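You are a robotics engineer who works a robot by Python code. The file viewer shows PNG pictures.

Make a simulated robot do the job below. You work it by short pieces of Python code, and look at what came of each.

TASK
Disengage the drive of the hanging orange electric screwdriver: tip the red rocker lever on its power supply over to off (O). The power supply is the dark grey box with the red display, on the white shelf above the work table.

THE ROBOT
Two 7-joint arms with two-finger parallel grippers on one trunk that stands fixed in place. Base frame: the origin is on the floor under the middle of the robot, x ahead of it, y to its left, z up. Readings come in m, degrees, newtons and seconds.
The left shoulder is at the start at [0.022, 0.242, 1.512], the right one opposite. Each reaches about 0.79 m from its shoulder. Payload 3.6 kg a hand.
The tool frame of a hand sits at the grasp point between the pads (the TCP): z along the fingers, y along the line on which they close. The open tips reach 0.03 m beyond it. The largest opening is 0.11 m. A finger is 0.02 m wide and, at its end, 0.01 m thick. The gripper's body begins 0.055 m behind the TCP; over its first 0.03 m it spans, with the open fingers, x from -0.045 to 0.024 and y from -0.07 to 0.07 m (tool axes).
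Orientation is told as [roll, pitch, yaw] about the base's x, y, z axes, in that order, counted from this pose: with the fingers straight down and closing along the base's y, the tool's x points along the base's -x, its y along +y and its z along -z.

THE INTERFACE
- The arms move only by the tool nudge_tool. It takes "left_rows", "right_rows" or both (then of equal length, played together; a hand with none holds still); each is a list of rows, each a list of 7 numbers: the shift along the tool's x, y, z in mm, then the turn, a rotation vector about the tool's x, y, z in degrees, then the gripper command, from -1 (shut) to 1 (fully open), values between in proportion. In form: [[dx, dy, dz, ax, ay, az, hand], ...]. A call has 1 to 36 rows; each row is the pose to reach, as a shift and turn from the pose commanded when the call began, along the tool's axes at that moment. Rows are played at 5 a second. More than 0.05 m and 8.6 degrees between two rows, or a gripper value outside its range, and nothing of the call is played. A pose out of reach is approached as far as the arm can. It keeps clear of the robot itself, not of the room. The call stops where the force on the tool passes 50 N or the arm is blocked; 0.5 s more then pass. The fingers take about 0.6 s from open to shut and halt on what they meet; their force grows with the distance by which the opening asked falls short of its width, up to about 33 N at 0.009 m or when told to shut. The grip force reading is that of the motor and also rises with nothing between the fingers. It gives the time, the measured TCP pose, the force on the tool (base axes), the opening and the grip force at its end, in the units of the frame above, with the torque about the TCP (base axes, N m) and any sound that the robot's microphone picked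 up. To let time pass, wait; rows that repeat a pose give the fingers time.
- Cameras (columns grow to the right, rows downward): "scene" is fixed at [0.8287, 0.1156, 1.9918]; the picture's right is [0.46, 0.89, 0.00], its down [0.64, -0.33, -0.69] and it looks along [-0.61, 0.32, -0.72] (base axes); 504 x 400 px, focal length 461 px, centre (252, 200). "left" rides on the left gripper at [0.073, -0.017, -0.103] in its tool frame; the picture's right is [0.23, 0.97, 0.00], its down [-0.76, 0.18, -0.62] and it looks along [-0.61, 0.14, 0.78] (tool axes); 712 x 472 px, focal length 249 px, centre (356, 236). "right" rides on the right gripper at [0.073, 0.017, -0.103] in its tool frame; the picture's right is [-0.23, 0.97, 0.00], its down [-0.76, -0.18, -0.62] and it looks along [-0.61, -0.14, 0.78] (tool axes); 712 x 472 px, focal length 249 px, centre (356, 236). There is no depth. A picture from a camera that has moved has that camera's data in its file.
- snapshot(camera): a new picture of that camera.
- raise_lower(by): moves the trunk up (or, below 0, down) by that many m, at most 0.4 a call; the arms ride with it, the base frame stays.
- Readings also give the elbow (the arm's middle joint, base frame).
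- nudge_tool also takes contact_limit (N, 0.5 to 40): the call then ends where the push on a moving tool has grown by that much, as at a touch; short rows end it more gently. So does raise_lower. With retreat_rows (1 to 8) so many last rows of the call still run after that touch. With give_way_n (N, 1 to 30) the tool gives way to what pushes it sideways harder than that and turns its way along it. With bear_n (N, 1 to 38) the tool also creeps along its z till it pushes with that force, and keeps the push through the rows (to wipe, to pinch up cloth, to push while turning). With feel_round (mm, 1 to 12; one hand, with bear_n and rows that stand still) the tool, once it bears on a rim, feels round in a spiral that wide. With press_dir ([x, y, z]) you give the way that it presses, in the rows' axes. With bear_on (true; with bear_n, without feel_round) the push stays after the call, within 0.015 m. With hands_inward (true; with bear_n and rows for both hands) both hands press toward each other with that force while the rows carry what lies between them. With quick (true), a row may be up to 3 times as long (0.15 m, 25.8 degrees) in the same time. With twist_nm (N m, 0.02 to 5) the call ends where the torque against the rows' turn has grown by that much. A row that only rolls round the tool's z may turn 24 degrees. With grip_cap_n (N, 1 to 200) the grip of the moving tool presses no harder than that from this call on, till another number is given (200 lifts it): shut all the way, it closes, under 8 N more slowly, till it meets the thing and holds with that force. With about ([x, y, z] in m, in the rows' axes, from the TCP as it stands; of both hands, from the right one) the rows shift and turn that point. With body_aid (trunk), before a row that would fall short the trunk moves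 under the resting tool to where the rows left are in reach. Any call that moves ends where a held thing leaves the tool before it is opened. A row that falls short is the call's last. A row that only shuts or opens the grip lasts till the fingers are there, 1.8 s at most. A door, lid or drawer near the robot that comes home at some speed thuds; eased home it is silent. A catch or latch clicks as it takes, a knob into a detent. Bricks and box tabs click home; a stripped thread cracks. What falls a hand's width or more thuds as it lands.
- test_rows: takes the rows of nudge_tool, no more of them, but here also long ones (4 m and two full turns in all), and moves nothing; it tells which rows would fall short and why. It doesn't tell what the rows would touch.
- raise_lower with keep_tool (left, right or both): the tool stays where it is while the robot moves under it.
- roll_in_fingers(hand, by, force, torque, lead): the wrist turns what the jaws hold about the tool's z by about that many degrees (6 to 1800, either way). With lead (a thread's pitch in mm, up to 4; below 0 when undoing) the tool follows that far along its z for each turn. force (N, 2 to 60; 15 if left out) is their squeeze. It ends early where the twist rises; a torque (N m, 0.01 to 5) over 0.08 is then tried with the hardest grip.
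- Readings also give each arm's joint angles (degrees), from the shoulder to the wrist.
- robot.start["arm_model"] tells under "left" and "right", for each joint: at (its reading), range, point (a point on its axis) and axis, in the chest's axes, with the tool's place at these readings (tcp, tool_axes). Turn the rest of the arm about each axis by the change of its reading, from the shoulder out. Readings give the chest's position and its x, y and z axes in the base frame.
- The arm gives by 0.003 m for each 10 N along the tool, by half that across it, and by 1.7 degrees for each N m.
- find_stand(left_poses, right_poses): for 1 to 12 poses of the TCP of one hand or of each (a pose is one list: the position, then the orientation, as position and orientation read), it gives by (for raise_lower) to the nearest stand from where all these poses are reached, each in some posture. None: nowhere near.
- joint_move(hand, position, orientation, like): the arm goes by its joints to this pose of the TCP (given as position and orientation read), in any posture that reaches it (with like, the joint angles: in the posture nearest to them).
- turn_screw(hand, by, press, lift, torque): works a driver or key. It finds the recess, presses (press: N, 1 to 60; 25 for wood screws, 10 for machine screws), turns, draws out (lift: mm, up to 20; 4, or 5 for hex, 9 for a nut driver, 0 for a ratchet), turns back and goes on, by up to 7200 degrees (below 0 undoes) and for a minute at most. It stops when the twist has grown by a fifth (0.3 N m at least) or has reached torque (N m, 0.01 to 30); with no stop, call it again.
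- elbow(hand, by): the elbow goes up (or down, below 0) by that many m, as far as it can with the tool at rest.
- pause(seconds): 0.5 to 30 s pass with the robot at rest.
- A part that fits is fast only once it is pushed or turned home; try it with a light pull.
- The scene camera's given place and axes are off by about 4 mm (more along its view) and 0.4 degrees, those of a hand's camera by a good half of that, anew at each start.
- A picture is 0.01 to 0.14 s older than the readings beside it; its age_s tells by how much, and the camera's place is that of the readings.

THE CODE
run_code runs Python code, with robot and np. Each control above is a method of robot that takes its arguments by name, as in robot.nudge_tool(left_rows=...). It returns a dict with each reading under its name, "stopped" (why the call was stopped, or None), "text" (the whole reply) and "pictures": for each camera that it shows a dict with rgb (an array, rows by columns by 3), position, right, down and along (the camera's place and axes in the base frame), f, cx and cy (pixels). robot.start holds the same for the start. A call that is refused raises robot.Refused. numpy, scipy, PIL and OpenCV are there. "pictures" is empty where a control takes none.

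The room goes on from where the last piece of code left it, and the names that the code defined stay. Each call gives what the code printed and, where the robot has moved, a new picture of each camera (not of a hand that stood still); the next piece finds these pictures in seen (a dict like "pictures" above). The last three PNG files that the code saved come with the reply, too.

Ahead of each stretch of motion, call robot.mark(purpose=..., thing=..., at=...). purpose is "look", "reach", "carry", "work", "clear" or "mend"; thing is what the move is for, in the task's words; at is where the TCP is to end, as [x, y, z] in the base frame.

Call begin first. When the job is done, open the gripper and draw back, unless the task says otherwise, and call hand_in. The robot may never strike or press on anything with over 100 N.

Request:
begin()

```text
The code runs in /workdir/runs/start0.
time: 0.0
left_position: [0.1341, 0.5788, 1.394]
left_orientation: [0.0, 0.0, 0.0]
left_contact_force: [1.0, -0.1, -1.0]
left_torque: [-0.01, -0.02, -0.01]
left_width: 0.1098
left_gripper_force: 0.0
left_joint angles: [104.7, 14.4, 81.8, 117.1, 41.9, 106.1, 14.2]
left_elbow: [0.3101, 0.3484, 1.5885]
right_position: [0.4091, 0.0379, 1.4817]
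right_orientation: [0.0, 0.2, -0.1]
right_contact_force: [-0.9, 0.2, 0.3]
right_torque: [0.0, 0.0, 0.0]
right_width: 0.1103
right_gripper_force: 0.1
right_joint angles: [112.4, 3.6, -89.6, 77.8, -108.7, 118.6, -144.7]
right_elbow: [0.3113, -0.2325, 1.6305]
trunk travel left (down, up): [-0.625, 0.138]
chest position: [0.0023, 0.0003, 1.5119]
chest axes: [[1.0, 0.0, -0.005], [0.0, 1.0, -0.0002], [0.005, 0.0002, 1.0]]
at 0 s; pictures: scene, right, left
```

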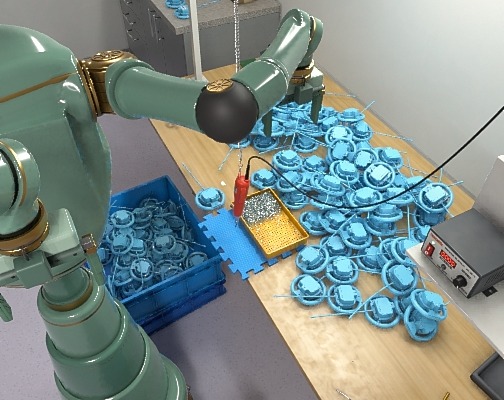

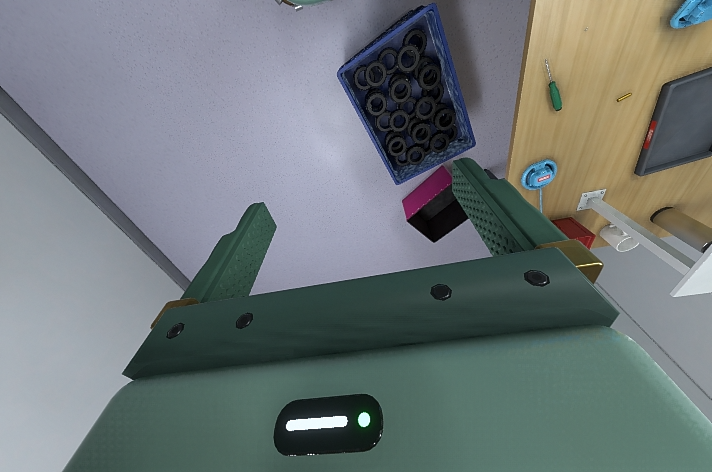

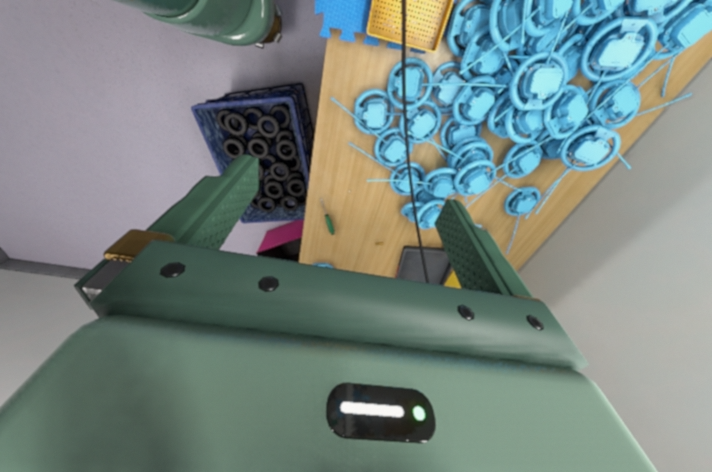

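```python
from PIL import Image
import json
st=robot.start
print(st.keys())
for k,p in st['pictures'].items():
    print(k,{a:(np.round(b,4).tolist() if a!='rgb' else b.shape) for a,b in p.items()})
print(st['arm_model'])
im=st['pictures']['scene']['rgb']
Image.fromarray(im).resize((1512,1200),Image.LANCZOS).save('s_full.png')
Image.fromarray(im[190:330,400:504]).resize((104*9,140*9),Image.BICUBIC).save('s_crop.png')
Image.fromarray(st['pictures']['right']['rgb']).resize((1424,944),Image.LANCZOS).save('r_full.png')
```

```text
dict_keys(['stopped', 'text', 'time', 'left_position', 'left_orientation', 'left_contact_force', 'left_torque', 'left_width', 'left_gripper_force', 'left_joint angles', 'left_elbow', 'right_position', 'right_orientation', 'right_contact_force', 'right_torque', 'right_width', 'right_gripper_force', 'right_joint angles', 'right_elbow', 'trunk travel left (down, up)', 'chest position', 'chest axes', 'pictures', 'arm_model'])
scene {'position': [0.8287, 0.1156, 1.9918], 'right': [0.4625, 0.8866, 0.0], 'down': [0.6398, -0.3338, -0.6923], 'along': [-0.6138, 0.3202, -0.7216], 'f': 461.0, 'cx': 252.0, 'cy': 200.0, 'age_s': 0.078, 'rgb': (400, 504, 3)}
right {'position': [0.3366, 0.055, 1.5867], 'right': [0.2278, 0.9737, 0.0018], 'down': [0.7627, -0.1796, 0.6213], 'along': [0.6053, -0.1401, -0.7836], 'f': 249.4, 'cx': 356.0, 'cy': 236.0, 'age_s': 0.046, 'rgb': (472, 712, 3)}
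left {'position': [0.0601, 0.5631, 1.4958], 'right': [-0.2282, 0.9737, 0.0002], 'down': [0.7616, 0.1783, 0.623], 'along': [0.6065, 0.1423, -0.7822], 'f': 249.4, 'cx': 356.0, 'cy': 236.0, 'age_s': 0.046, 'rgb': (472, 712, 3)}
{'left': {'at': [104.68, 14.36, 81.81, 117.12, 41.92, 106.13, 14.18], 'range': [[-66.0, 170.0], [-23.0, 147.0], [-147.0, 147.0], [2.0, 144.0], [-164.0, 164.0], [-164.0, 164.0], [-172.0, 172.0]], 'point': [[0.0194, 0.1734, 0.0003], [0.0194, 0.2414, 0.0003], [0.1072, 0.2646, 0.0233], [0.3038, 0.3467, 0.0792], [0.2627, 0.4342, 0.0825], [0.1314, 0.5792, 0.0737], [0.1316, 0.5792, 0.0187]], 'axis': [[0.0, -1.0, -0.0002], [-0.2537, -0.0002, 0.9673], [-0.937, -0.248, -0.2458], [-0.217, -0.1381, 0.9664], [0.6707, -0.7404, 0.0447], [-0.2147, -0.8399, 0.4985], [-0.005, -0.0007, 1.0]], 'slides': [False, False, False, False, False, False, False], 'tcp': [0.1323, 0.5793, -0.1163], 'tool_axes': [[-1.0, 0.0001, -0.005], [0.0001, 1.0, 0.0007], [0.005, 0.0007, -1.0]]}, 'right': {'at': [112.44, 3.57, -89.56, 77.75, -108.72, 118.64, -144.66], 'range': [[-66.0, 170.0], [-23.0, 147.0], [-147.0, 147.0], [2.0, 144.0], [-164.0, 164.0], [-164.0, 164.0], [-172.0, 172.0]], 'point': [[0.0194, -0.174, 0.0002], [0.0194, -0.242, 0.0002], [0.1058, -0.2479, 0.0359], [0.3088, -0.2324, 0.1201], [0.3577, -0.1516, 0.141], [0.4065, 0.0368, 0.1628], [0.4067, 0.0368, 0.1078]], 'axis': [[0.0, -1.0, -0.0002], [0.3821, 0.0002, -0.9241], [0.9223, -0.0623, 0.3813], [-0.3825, -0.0078, 0.9239], [0.249, 0.9621, 0.1112], [-0.4989, 0.7069, -0.5013], [0.0039, 0.0011, -1.0]], 'slides': [False, False, False, False, False, False, False], 'tcp': [0.4072, 0.037, -0.0272], 'tool_axes': [[-1.0, 0.0001, -0.0039], [0.0001, 1.0, 0.0011], [0.0039, 0.0011, -1.0]]}}
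at 0 s; pictures: s_full.png, s_crop.png, r_full.png
```

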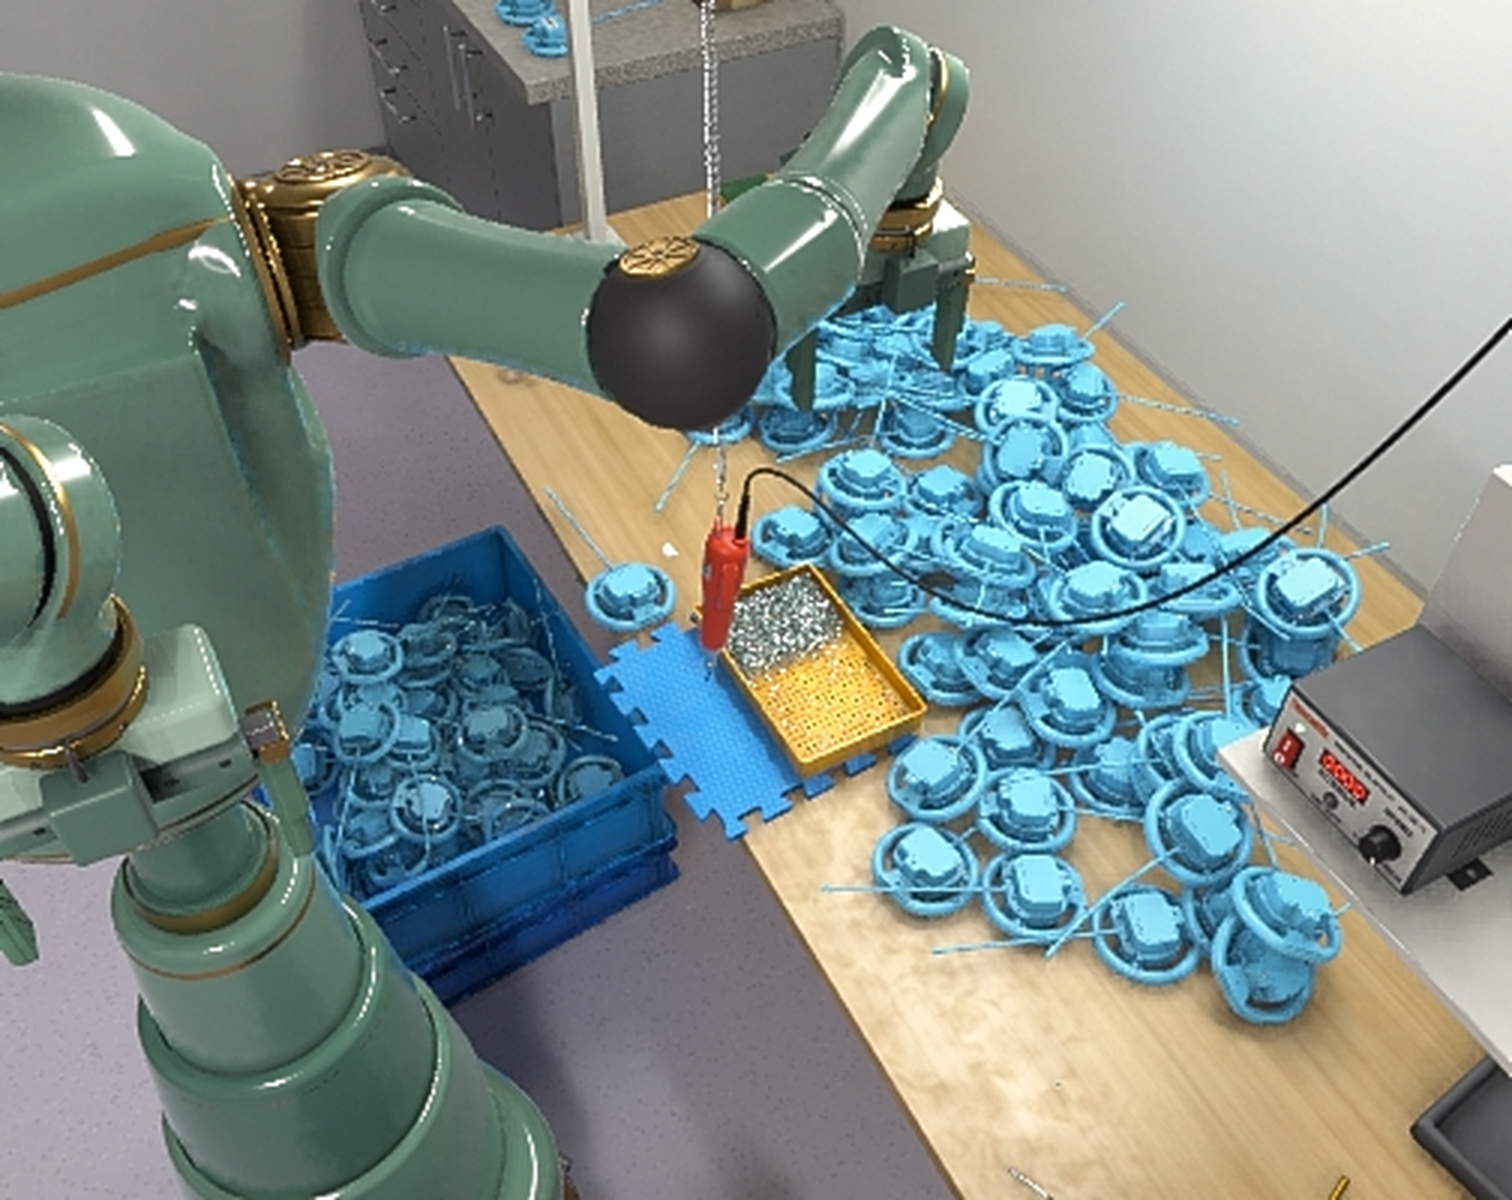

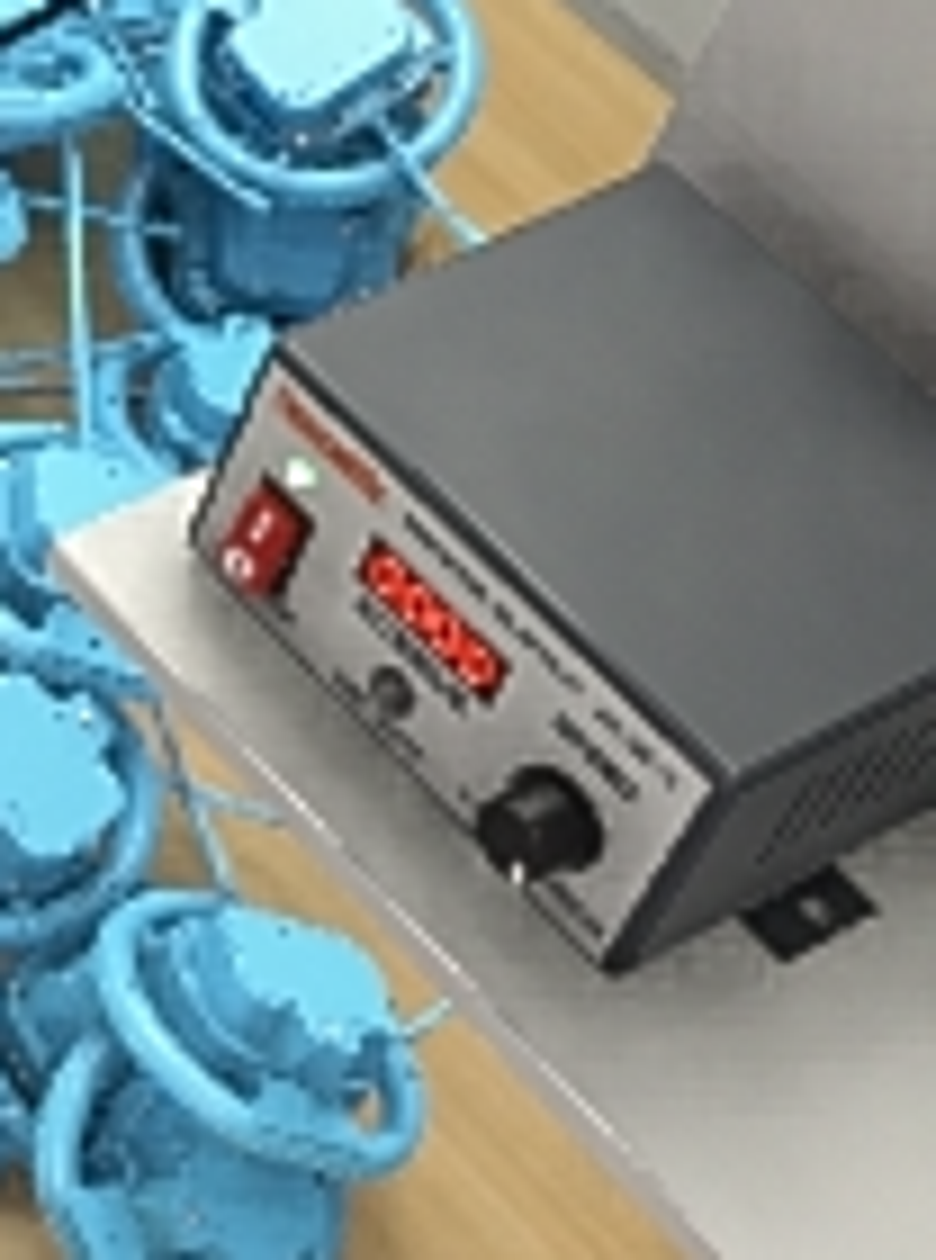

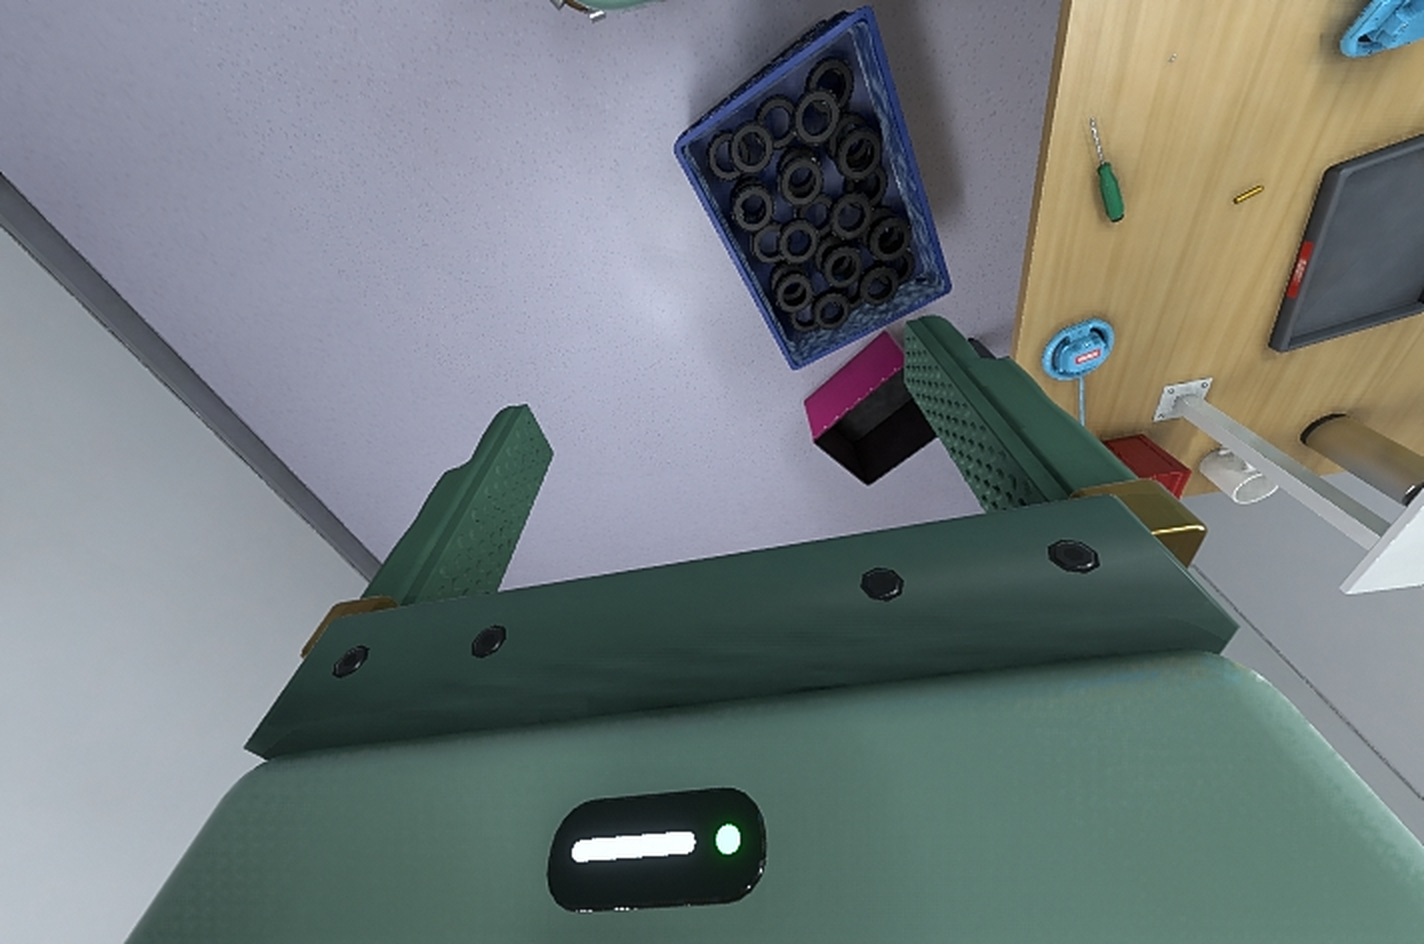

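```python
P0=st['pictures']
def ray(p,u,v):
    d=np.array(p['along'])+np.array(p['right'])*(u-p['cx'])/p['f']+np.array(p['down'])*(v-p['cy'])/p['f']
    return np.array(p['position']),d/np.linalg.norm(d)
def proj(p,X):
    d=np.array(X)-np.array(p['position'])
    z=d@np.array(p['along'])
    return np.array([p['cx']+p['f']*(d@np.array(p['right']))/z,p['cy']+p['f']*(d@np.array(p['down']))/z])
def tri(*rs):
    A=np.zeros((3,3));b=np.zeros(3)
    for o,d in rs:
        M=np.eye(3)-np.outer(d,d);A+=M;b+=M@o
    X=np.linalg.solve(A,b)
    return X,[float(np.linalg.norm(np.cross(X-o,d))) for o,d in rs]
def atz(p,u,v,z):
    o,d=ray(p,u,v);return o+d*(z-o[2])/d[2]
S,R,L=P0['scene'],P0['right'],P0['left']
np.set_printoptions(precision=4,suppress=True)
print('pin',tri(ray(S,446,396),ray(R,624,97),ray(L,379,243)))
print('tray',tri(ray(S,471,376),ray(R,663,84),ray(L,403,248)))
for z in [0.8,0.9]:
  print(z,'edge',atz(S,149,119,z),atz(S,318,399,z),atz(R,536,0,z),atz(R,508,180,z))
# shelf edge
for z in [1.1,1.15,1.2,1.25,1.3,1.35,1.4]:
    print(z,atz(S,406.3,250.5,z),atz(S,480,329.7,z),atz(R,671,296,z),atz(R,711,253,z))
```

```text
pin (array([0.6487, 0.7916, 0.7555]), [0.004472543416836328, 0.003705181210977523, 0.0014387024624979165])
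tray (array([0.64  , 0.8851, 0.7627]), [0.0039031168048035566, 0.004252529780892975, 0.0046673071881113545])
0.8 edge [-0.8192  0.4747  0.8   ] [0.5117 0.4695 0.8   ] [0.3642 0.4756 0.8   ] [0.8254 0.4762 0.8   ]
0.9 edge [-0.6809  0.4445  0.9   ] [0.5383 0.4398 0.9   ] [0.3607 0.4222 0.9   ] [0.7633 0.4227 0.9   ]
1.1 [0.3938 0.7647 1.1   ] [0.6291 0.7626 1.1   ] [1.1658 0.8611 1.1   ] [0.9833 0.8678 1.1   ]
1.15 [0.4182 0.7283 1.15  ] [0.6403 0.7263 1.15  ] [1.0806 0.7783 1.15  ] [0.9169 0.7843 1.15  ]
1.2 [0.4425 0.6919 1.2   ] [0.6515 0.69   1.2   ] [0.9954 0.6955 1.2   ] [0.8504 0.7008 1.2   ]
1.25 [0.4669 0.6555 1.25  ] [0.6627 0.6537 1.25  ] [0.9102 0.6127 1.25  ] [0.784  0.6173 1.25  ]
1.3 [0.4913 0.6191 1.3   ] [0.6739 0.6175 1.3   ] [0.8251 0.5298 1.3   ] [0.7176 0.5338 1.3   ]
1.35 [0.5157 0.5827 1.35  ] [0.6851 0.5812 1.35  ] [0.7399 0.447  1.35  ] [0.6511 0.4503 1.35  ]
1.4 [0.5401 0.5463 1.4   ] [0.6963 0.5449 1.4   ] [0.6547 0.3642 1.4   ] [0.5847 0.3668 1.4   ]
at 0 s; pictures: none, as the robot has not moved
```

```python
def c(u,v): return 400+u/9,190+v/9
for zs in [1.203,1.208]:
    BL=atz(S,*c(192,545),zs);BR=atz(S,*c(615,975),zs)
    print(BL,BR,np.linalg.norm(BR-BL))
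    e=(BR-BL)/np.linalg.norm(BR-BL);n=np.array([e[1],-e[0],0])
    def onface(u,v,off=0,p=S):
        o,d=ray(p,u,v);return o+d*((BL+n*off-o)@n)/(d@n)
    print('n',n)
    print('TL',onface(*c(278,345)),'TR',onface(*c(730,785)))
    print('O',onface(*c(238,563),0.006),'I',onface(*c(262,525),0.004),'led',onface(*c(298,472),0.001),'knob',onface(*c(520,835),0.016),'btn',onface(*c(388,695),0.004))
    print('rocker',[onface(*c(*q),0.002) for q in [(268,478),(315,520),(268,605),(222,565)]])
    print('back',atz(S,*c(655,162),onface(*c(278,345))[2]))
ims=[robot.snapshot(camera='scene')['pictures']['scene']['rgb'].astype(float) for i in range(8)]
av=np.mean(ims,0).astype(np.uint8)
Image.fromarray(av[232:272,412:452]).resize((1000,1000),Image.BICUBIC).save('s_crop.png')
Image.fromarray(P0['left']['rgb']).resize((1424,944),Image.LANCZOS).save('l_full.png')
```

```text
[0.459  0.7182 1.203 ] [0.5925 0.7191 1.203 ] 0.13347313991618587
n [ 0.0067 -1.      0.    ]
TL [0.4589 0.7182 1.2765] TR [0.5918 0.7191 1.2748]
O [0.4753 0.7123 1.2184] I [0.4757 0.7143 1.232 ] led [0.4766 0.7173 1.2509] knob [0.5669 0.7029 1.2345] btn [0.5205 0.7146 1.2208]
rocker [array([0.4711, 0.7163, 1.2431]), array([0.4858, 0.7164, 1.2442]), array([0.4841, 0.7164, 1.2102]), array([0.4694, 0.7163, 1.2084])]
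back [0.457  0.8362 1.2765]
[0.4614 0.7144 1.208 ] [0.594  0.7153 1.208 ] 0.13262708806580442
n [ 0.0067 -1.      0.    ]
TL [0.4613 0.7144 1.281 ] TR [0.5933 0.7153 1.2793]
O [0.4775 0.7085 1.2234] I [0.4779 0.7105 1.2369] led [0.4788 0.7135 1.2556] knob [0.5686 0.6991 1.2394] btn [0.5225 0.7108 1.2257]
rocker [array([0.4734, 0.7125, 1.2479]), array([0.488 , 0.7126, 1.249 ]), array([0.4863, 0.7125, 1.2151]), array([0.4717, 0.7124, 1.2134])]
back [0.4594 0.8316 1.281 ]
at 0 s; pictures: s_crop.png, l_full.png
```

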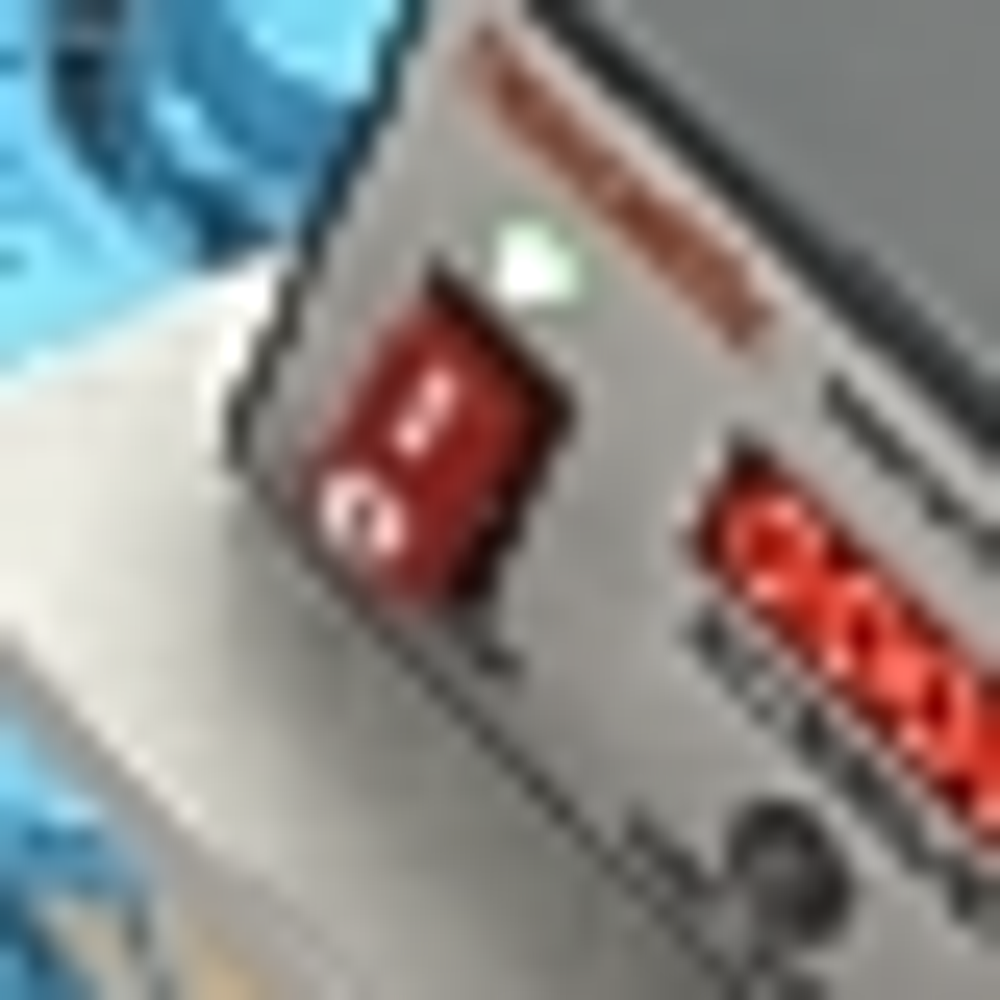

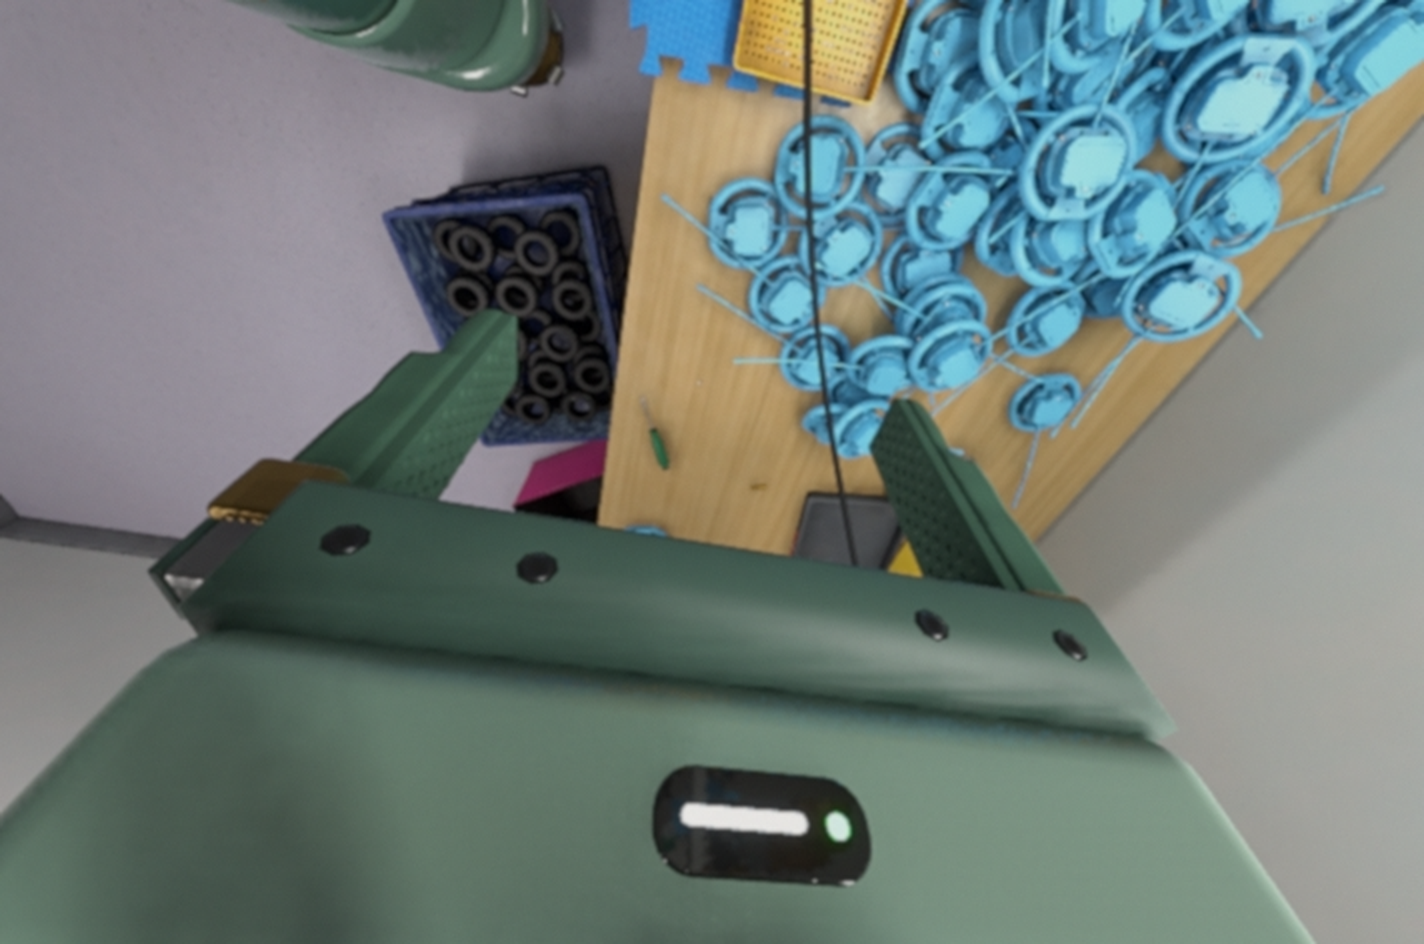

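```python
from scipy.interpolate import splprep,splev
cs=np.array([(742,520),(750,477),(770,470),(800,485),(850,533),(900,577),(960,608),(1050,623),(1150,604),(1250,555),(1330,493),(1420,412),(1512,320)])/3
tck,_=splprep(cs.T,s=0);cc=np.array(splev(np.linspace(0,1,600),tck)).T
# trace the cable in the left picture
g=L['rgb'].astype(float).sum(2)
for q in [(807,2),(808,100),(810,200),(814,280),(821,350),(829,410),(838,470),(848,520),(857,562)]:
    r=ray(L,q[0]/2,q[1]/2)
    res=[(tri(r,ray(S,*p)),p) for p in cc]
    e=np.array([x[0][1][0] for x in res])
    for i in range(1,len(e)-1):
        if e[i]<e[i-1] and e[i]<=e[i+1] and e[i]<0.003: print(q,res[i][0][0],e[i].round(4),res[i][1]*3)
for y in [0.5,0.53,0.56,0.59,0.62]:
    out=[]
    for q in [(707,0),(722,520),(708,680),(1050,623),(1330,493),(1512,320)]:
        o,d=ray(S,q[0]/3,q[1]/3);out.append(o+d*(y-o[1])/d[1])
    print(y,np.array(out).round(3).tolist())
```

```text
(807, 2) [0.0195 0.6053 1.1353] 0.0002 [821.3005 504.0699]
(808, 100) [0.0584 0.6233 1.1133] 0.0002 [858.0739 541.044 ]
(810, 200) [0.1124 0.6474 1.0948] 0.0002 [910.0731 583.7594]
(814, 280) [0.1636 0.6691 1.0991] 0.0001 [962.0681 608.7256]
(821, 350) [0.2101 0.6893 1.1175] 0.0001 [1013.6975  620.8829]
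(829, 410) [0.248  0.7059 1.1433] 0.0001 [1060.1844  622.655 ]
(838, 470) [0.2824 0.7211 1.1763] 0.0002 [1107.8162  615.9889]
(848, 520) [0.3073 0.7331 1.2066] 0.0001 [1146.5798  605.1608]
(857, 562) [0.3261 0.7428 1.233 ] 0.0001 [1179.6584  592.6001]
0.5 [[0.024, 0.5, 1.618], [0.028, 0.5, 1.167], [-0.015, 0.5, 0.908], [0.443, 0.5, 1.432], [0.575, 0.5, 1.632], [0.613, 0.5, 1.736]]
0.53 [[-0.039, 0.53, 1.589], [-0.035, 0.53, 1.103], [-0.081, 0.53, 0.823], [0.413, 0.53, 1.388], [0.555, 0.53, 1.604], [0.596, 0.53, 1.716]]
0.56 [[-0.102, 0.56, 1.56], [-0.098, 0.56, 1.038], [-0.147, 0.56, 0.739], [0.383, 0.56, 1.344], [0.535, 0.56, 1.576], [0.579, 0.56, 1.696]]
0.59 [[-0.164, 0.59, 1.531], [-0.16, 0.59, 0.974], [-0.212, 0.59, 0.654], [0.353, 0.59, 1.301], [0.516, 0.59, 1.548], [0.562, 0.59, 1.676]]
0.62 [[-0.227, 0.62, 1.502], [-0.223, 0.62, 0.91], [-0.278, 0.62, 0.57], [0.323, 0.62, 1.257], [0.496, 0.62, 1.52], [0.545, 0.62, 1.656]]
at 0 s; pictures: none, as the robot has not moved
```

```python
from scipy.spatial.transform import Rotation as Rot
R0=np.diag([-1.,1,-1])
def o2R(o): return Rot.from_euler('xyz',o,degrees=True).as_matrix()@R0
def R2o(M): return Rot.from_matrix(M@R0.T).as_euler('xyz',degrees=True)
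Rr=o2R(st['right_orientation']);pr=np.array(st['right_position'])
def toolray(p,u,v,Rt,pt):
    o,d=ray(p,u,v);return Rt.T@(o-pt),Rt.T@d
def ony(r,y): o,d=r;return o+d*(y-o[1])/d[1]
for q in [(527,404),(553,453),(501,590),(405,600),(470,492)]:
    print(q,ony(toolray(R,q[0]/2,q[1]/2,Rr,pr),-0.055)*1000)
for q in [(907,322),(905,382),(985,510),(1040,500)]:
    print(q,ony(toolray(R,q[0]/2,q[1]/2,Rr,pr),0.055)*1000)
Image.fromarray(R['rgb'][190:320,160:290]).resize((1040,1040),Image.BICUBIC).save('f1.png')
Image.fromarray(R['rgb'][145:275,440:600]).resize((1280,1040),Image.BICUBIC).save('f2.png')
for o,p in [([90,0,0],[0.476,0.685,1.28]),([80,0,0],[0.476,0.675,1.28]),([0,-90,-90],[0.476,0.685,1.22])]:
    print(o2R(o).round(2).tolist(),robot.find_stand(left_poses=[p+o])['text'])
```

```text
(527, 404) [  9.2876 -55.      26.4182]
(553, 453) [ -9.5564 -55.      26.2861]
(501, 590) [-11.1305 -55.     -27.7145]
(405, 600) [ 11.9305 -55.     -47.5805]
(470, 492) [ 11.3555 -55.     -16.6132]
(907, 322) [12.6637 55.     19.8869]
(905, 382) [-5.7514 55.     21.019 ]
(985, 510) [ -6.0513  55.     -31.5406]
(1040, 500) [ 11.0268  55.     -47.1251]
[[-1.0, 0.0, 0.0], [0.0, 0.0, 1.0], [0.0, 1.0, -0.0]] by: -0.3
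[[-1.0, 0.0, 0.0], [0.0, 0.17, 0.98], [0.0, 0.98, -0.17]] by: -0.3
[[0.0, 1.0, 0.0], [0.0, 0.0, -1.0], [-1.0, 0.0, -0.0]] by: None
at 0 s; pictures: scene, f1.png, f2.png
```

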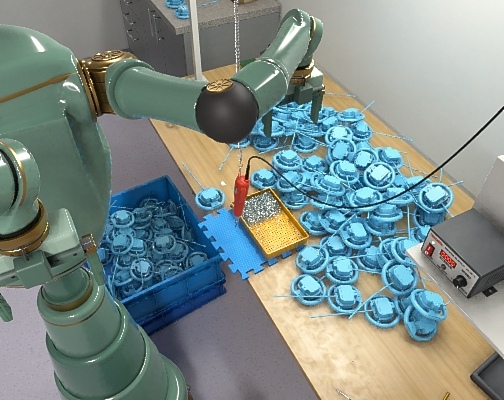

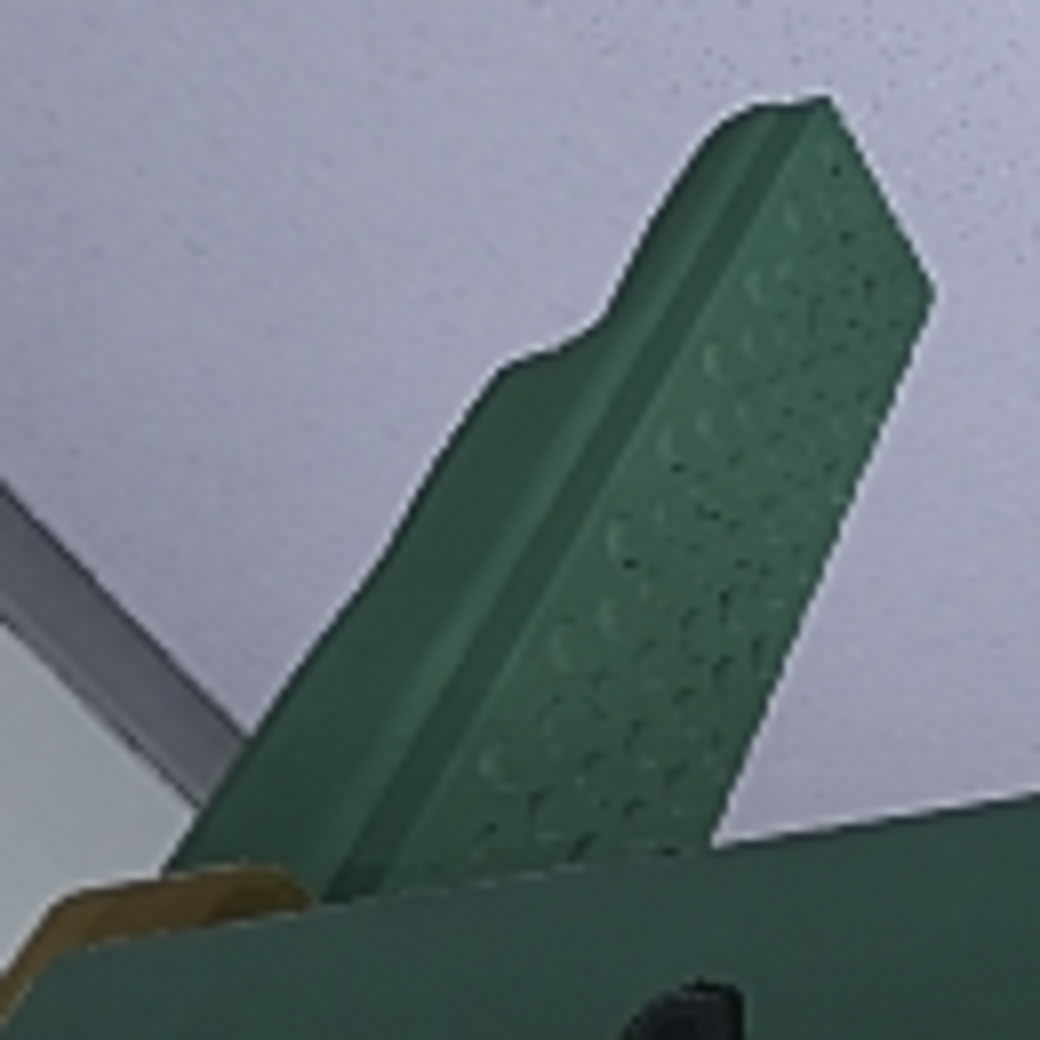

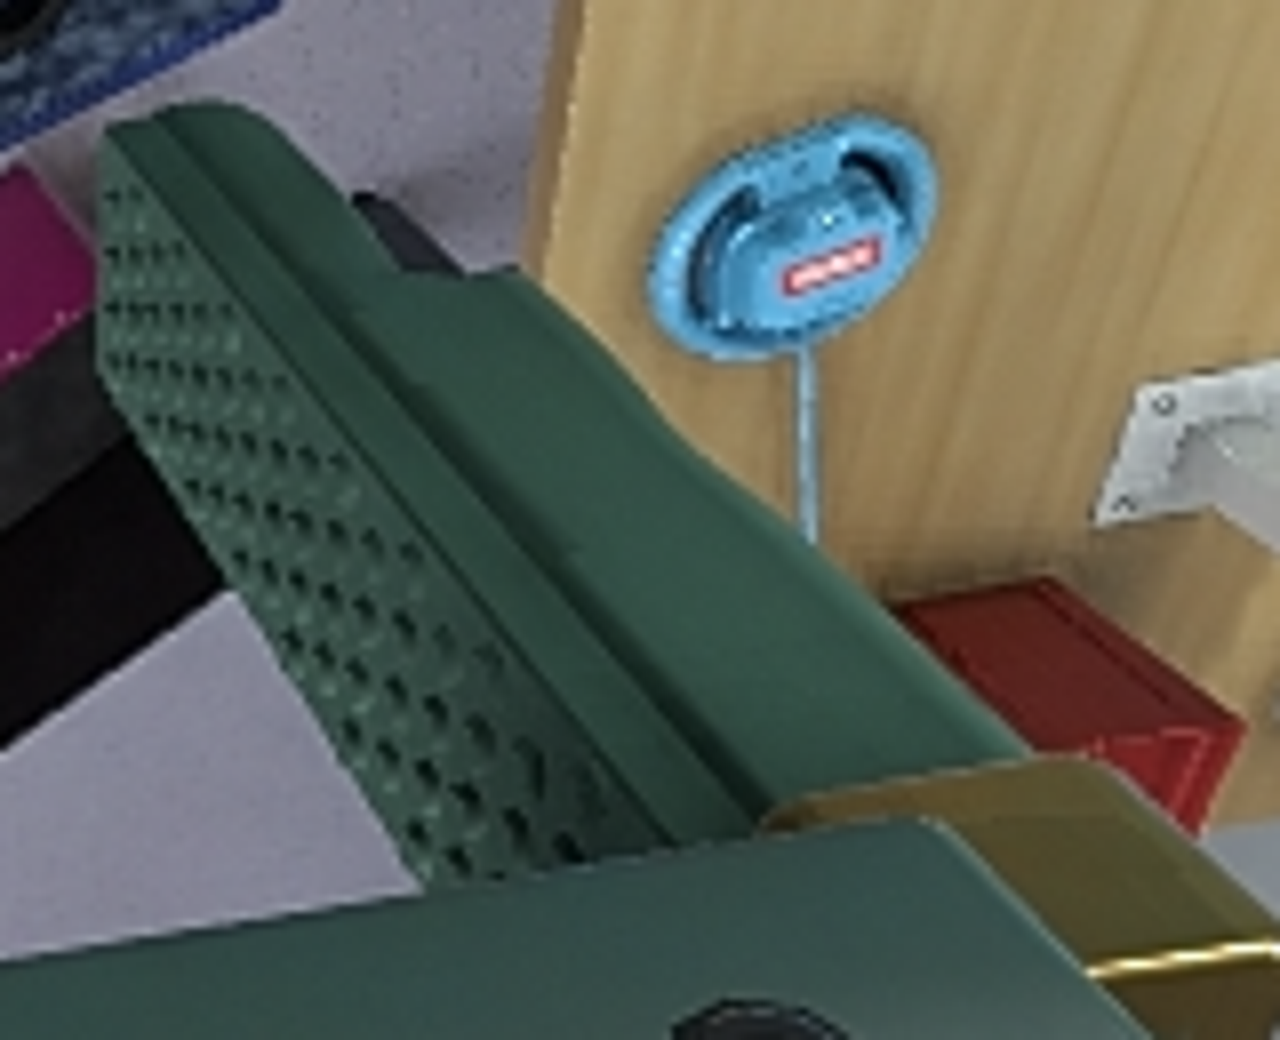

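```python
AM=st['arm_model']['left']
def fk(q,rd=st):
    T=np.eye(4);pts=[]
    for i in range(7):
        a=np.array(AM['axis'][i]);p=np.array(AM['point'][i])
        pts.append((T@np.r_[p,1])[:3])
        M=Rot.from_rotvec(a/np.linalg.norm(a)*np.radians(q[i]-AM['at'][i])).as_matrix()
        D=np.eye(4);D[:3,:3]=M;D[:3,3]=p-M@p;T=T@D
    C=np.array(rd['chest axes']).T;c0=np.array(rd['chest position'])
    tcp=c0+C@(T@np.r_[AM['tcp'],1])[:3];Rt=C@T[:3,:3]@np.array(AM['tool_axes']).T
    return tcp,Rt,[c0+C@p for p in pts]
tcp,Rt,pts=fk(AM['at']);print(tcp,np.array(pts))
print(np.linalg.norm(pts[3]-pts[1]),np.linalg.norm(pts[5]-pts[3]))
def rowto(p0,M0,p,M,g):
    return list(M0.T@(np.array(p)-p0)*1000)+list(Rot.from_matrix(M0.T@M).as_rotvec(degrees=True))+[g]
pl=np.array(st['left_position']);Ml=o2R(st['left_orientation'])
O=np.array([0.476,0.716,1.22])
for pitch,yaw in [(0,0),(10,0),(10,10),(10,20),(15,15),(20,20)]:
    M=o2R([90-pitch,0,-yaw])
    tip=np.array([0.0,-0.057,0.028])
    p=O-M@tip
    w=p-M[:,2]*0.19
    print(pitch,yaw,p,np.linalg.norm(w-pts[1]))
    print(robot.test_rows(left_rows=[rowto(pl,Ml,p-np.array([0,0.08,0]),M,1),rowto(pl,Ml,p,M,1)])['text'])
```

```text
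[0.134  0.5796 1.3948] [[0.0217 0.1737 1.5121]
 [0.0217 0.2417 1.5121]
 [0.1096 0.2649 1.5346]
 [0.3065 0.347  1.5895]
 [0.2654 0.4345 1.593 ]
 [0.1341 0.5795 1.5848]
 [0.134  0.5795 1.5298]]
0.3133670344842004 0.2894977129403789
0 0 [0.476 0.688 1.277] 0.5721254300767726
every row is in reach
10 0 [0.476  0.6983 1.281 ] 0.564138768511388
every row is in reach
10 10 [0.4729 0.6986 1.281 ] 0.5374875272378767
every row is in reach
10 20 [0.47   0.6994 1.281 ] 0.5160695922984581
every row is in reach
15 15 [0.4728 0.7041 1.2823] 0.5261425142509045
every row is in reach
20 20 [0.4737 0.7096 1.2831] 0.5193752642018619
every row is in reach
at 0 s; pictures: scene
```

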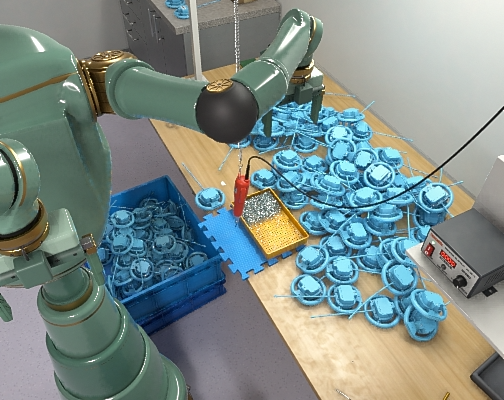

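```python
Mp=o2R([80,0,-8])
tip=np.array([0.003,-0.058,0.028])
p_pre=O-Mp@tip-Mp[:,2]*0.065
print(p_pre,p_pre+Mp@tip)
def path(p0,M0,p1,M1,n,g=1):
    rv=Rot.from_matrix(M0.T@M1).as_rotvec(degrees=True);d=M0.T@(np.array(p1)-p0)*1000
    out=[]
    for i in range(1,n+1):
        t=i/n;s=3*t*t-2*t**3
        out.append(list(d*s)+list(rv*s)+[g])
    return out
rows=path(pl,Ml,p_pre,Mp,16)
t=robot.test_rows(left_rows=rows)['text'];print(t)
if 'every row is in reach' in t:
    robot.mark(purpose='reach',thing='red rocker lever on the power supply',at=p_pre.tolist())
    r1=robot.nudge_tool(left_rows=rows);print(r1['text'])
```

```text
[0.4676 0.6349 1.2933] [0.4671 0.6526 1.2313]
every row is in reach
time: 3.9
left_position: [0.4676, 0.6354, 1.2949]
left_orientation: [80.0, -0.1, -8.2]
left_contact_force: [0.7, -0.5, -0.6]
left_torque: [0.01, 0.02, 0.0]
left_width: 0.1098
left_gripper_force: 0.0
left_joint angles: [40.6, -3.1, 49.0, 78.2, 79.0, 47.2, 133.4]
left_elbow: [0.2377, 0.2442, 1.2847]
right_position: [0.4095, 0.0377, 1.482]
right_orientation: [0.0, 0.2, -0.1]
right_contact_force: [-0.4, 0.0, 0.2]
right_torque: [0.02, -0.02, 0.02]
right_width: 0.1103
right_gripper_force: 0.0
right_joint angles: [112.6, 3.5, -89.6, 77.6, -108.6, 118.8, -144.9]
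right_elbow: [0.3109, -0.2326, 1.6285]
left joints allow a turn about the tool's z of: [360.0, -40.0]
trunk travel left (down, up): [-0.625, 0.138]
chest position: [0.0024, 0.0003, 1.5105]
chest axes: [[1.0, 0.0, -0.0051], [0.0, 1.0, -0.0002], [0.0051, 0.0002, 1.0]]
at 4 s; pictures: scene, left
```

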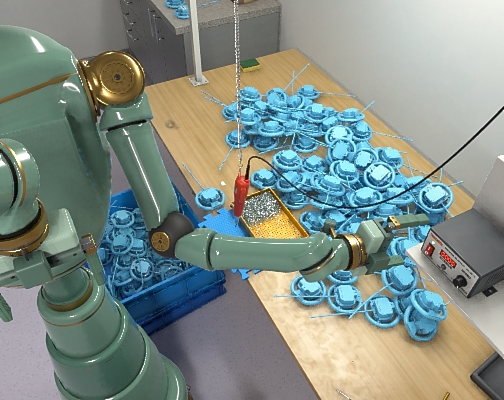

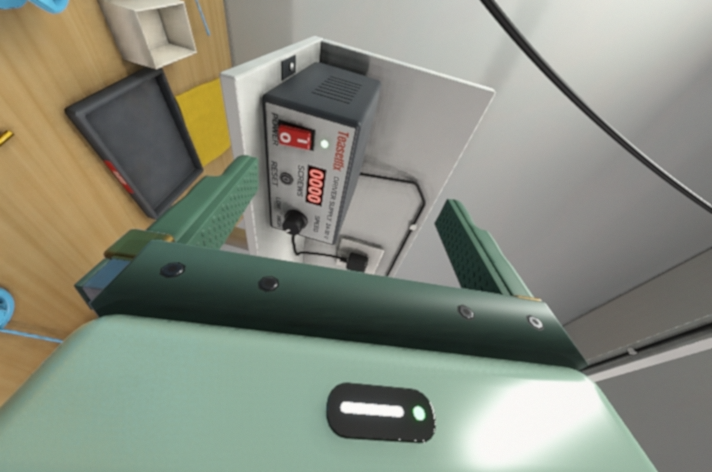

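```python
def avg(cam,n=6):
    ps=[robot.snapshot(camera=cam)['pictures'][cam] for i in range(n)]
    p=dict(ps[-1]);p['rgb']=np.mean([q['rgb'].astype(float) for q in ps],0).astype(np.uint8);return p
L1=avg('left');S1=avg('scene')
print({a:b for a,b in L1.items() if a!='rgb'})
Image.fromarray(L1['rgb'][90:210,215:365]).resize((1500,1200),Image.BICUBIC).save('l1.png')
Image.fromarray(S1['rgb'][200:300,370:490]).resize((1200,1000),Image.BICUBIC).save('s1.png')
```

```text
{'position': array([0.3807, 0.5437, 1.2952]), 'right': array([-0.2019,  0.1999,  0.9588]), 'down': array([ 0.6711, -0.6848,  0.2841]), 'along': array([0.7134, 0.7008, 0.0041]), 'f': 249.4, 'cx': 356.0, 'cy': 236.0, 'age_s': 0.047}
at 4 s; pictures: l1.png, s1.png
```

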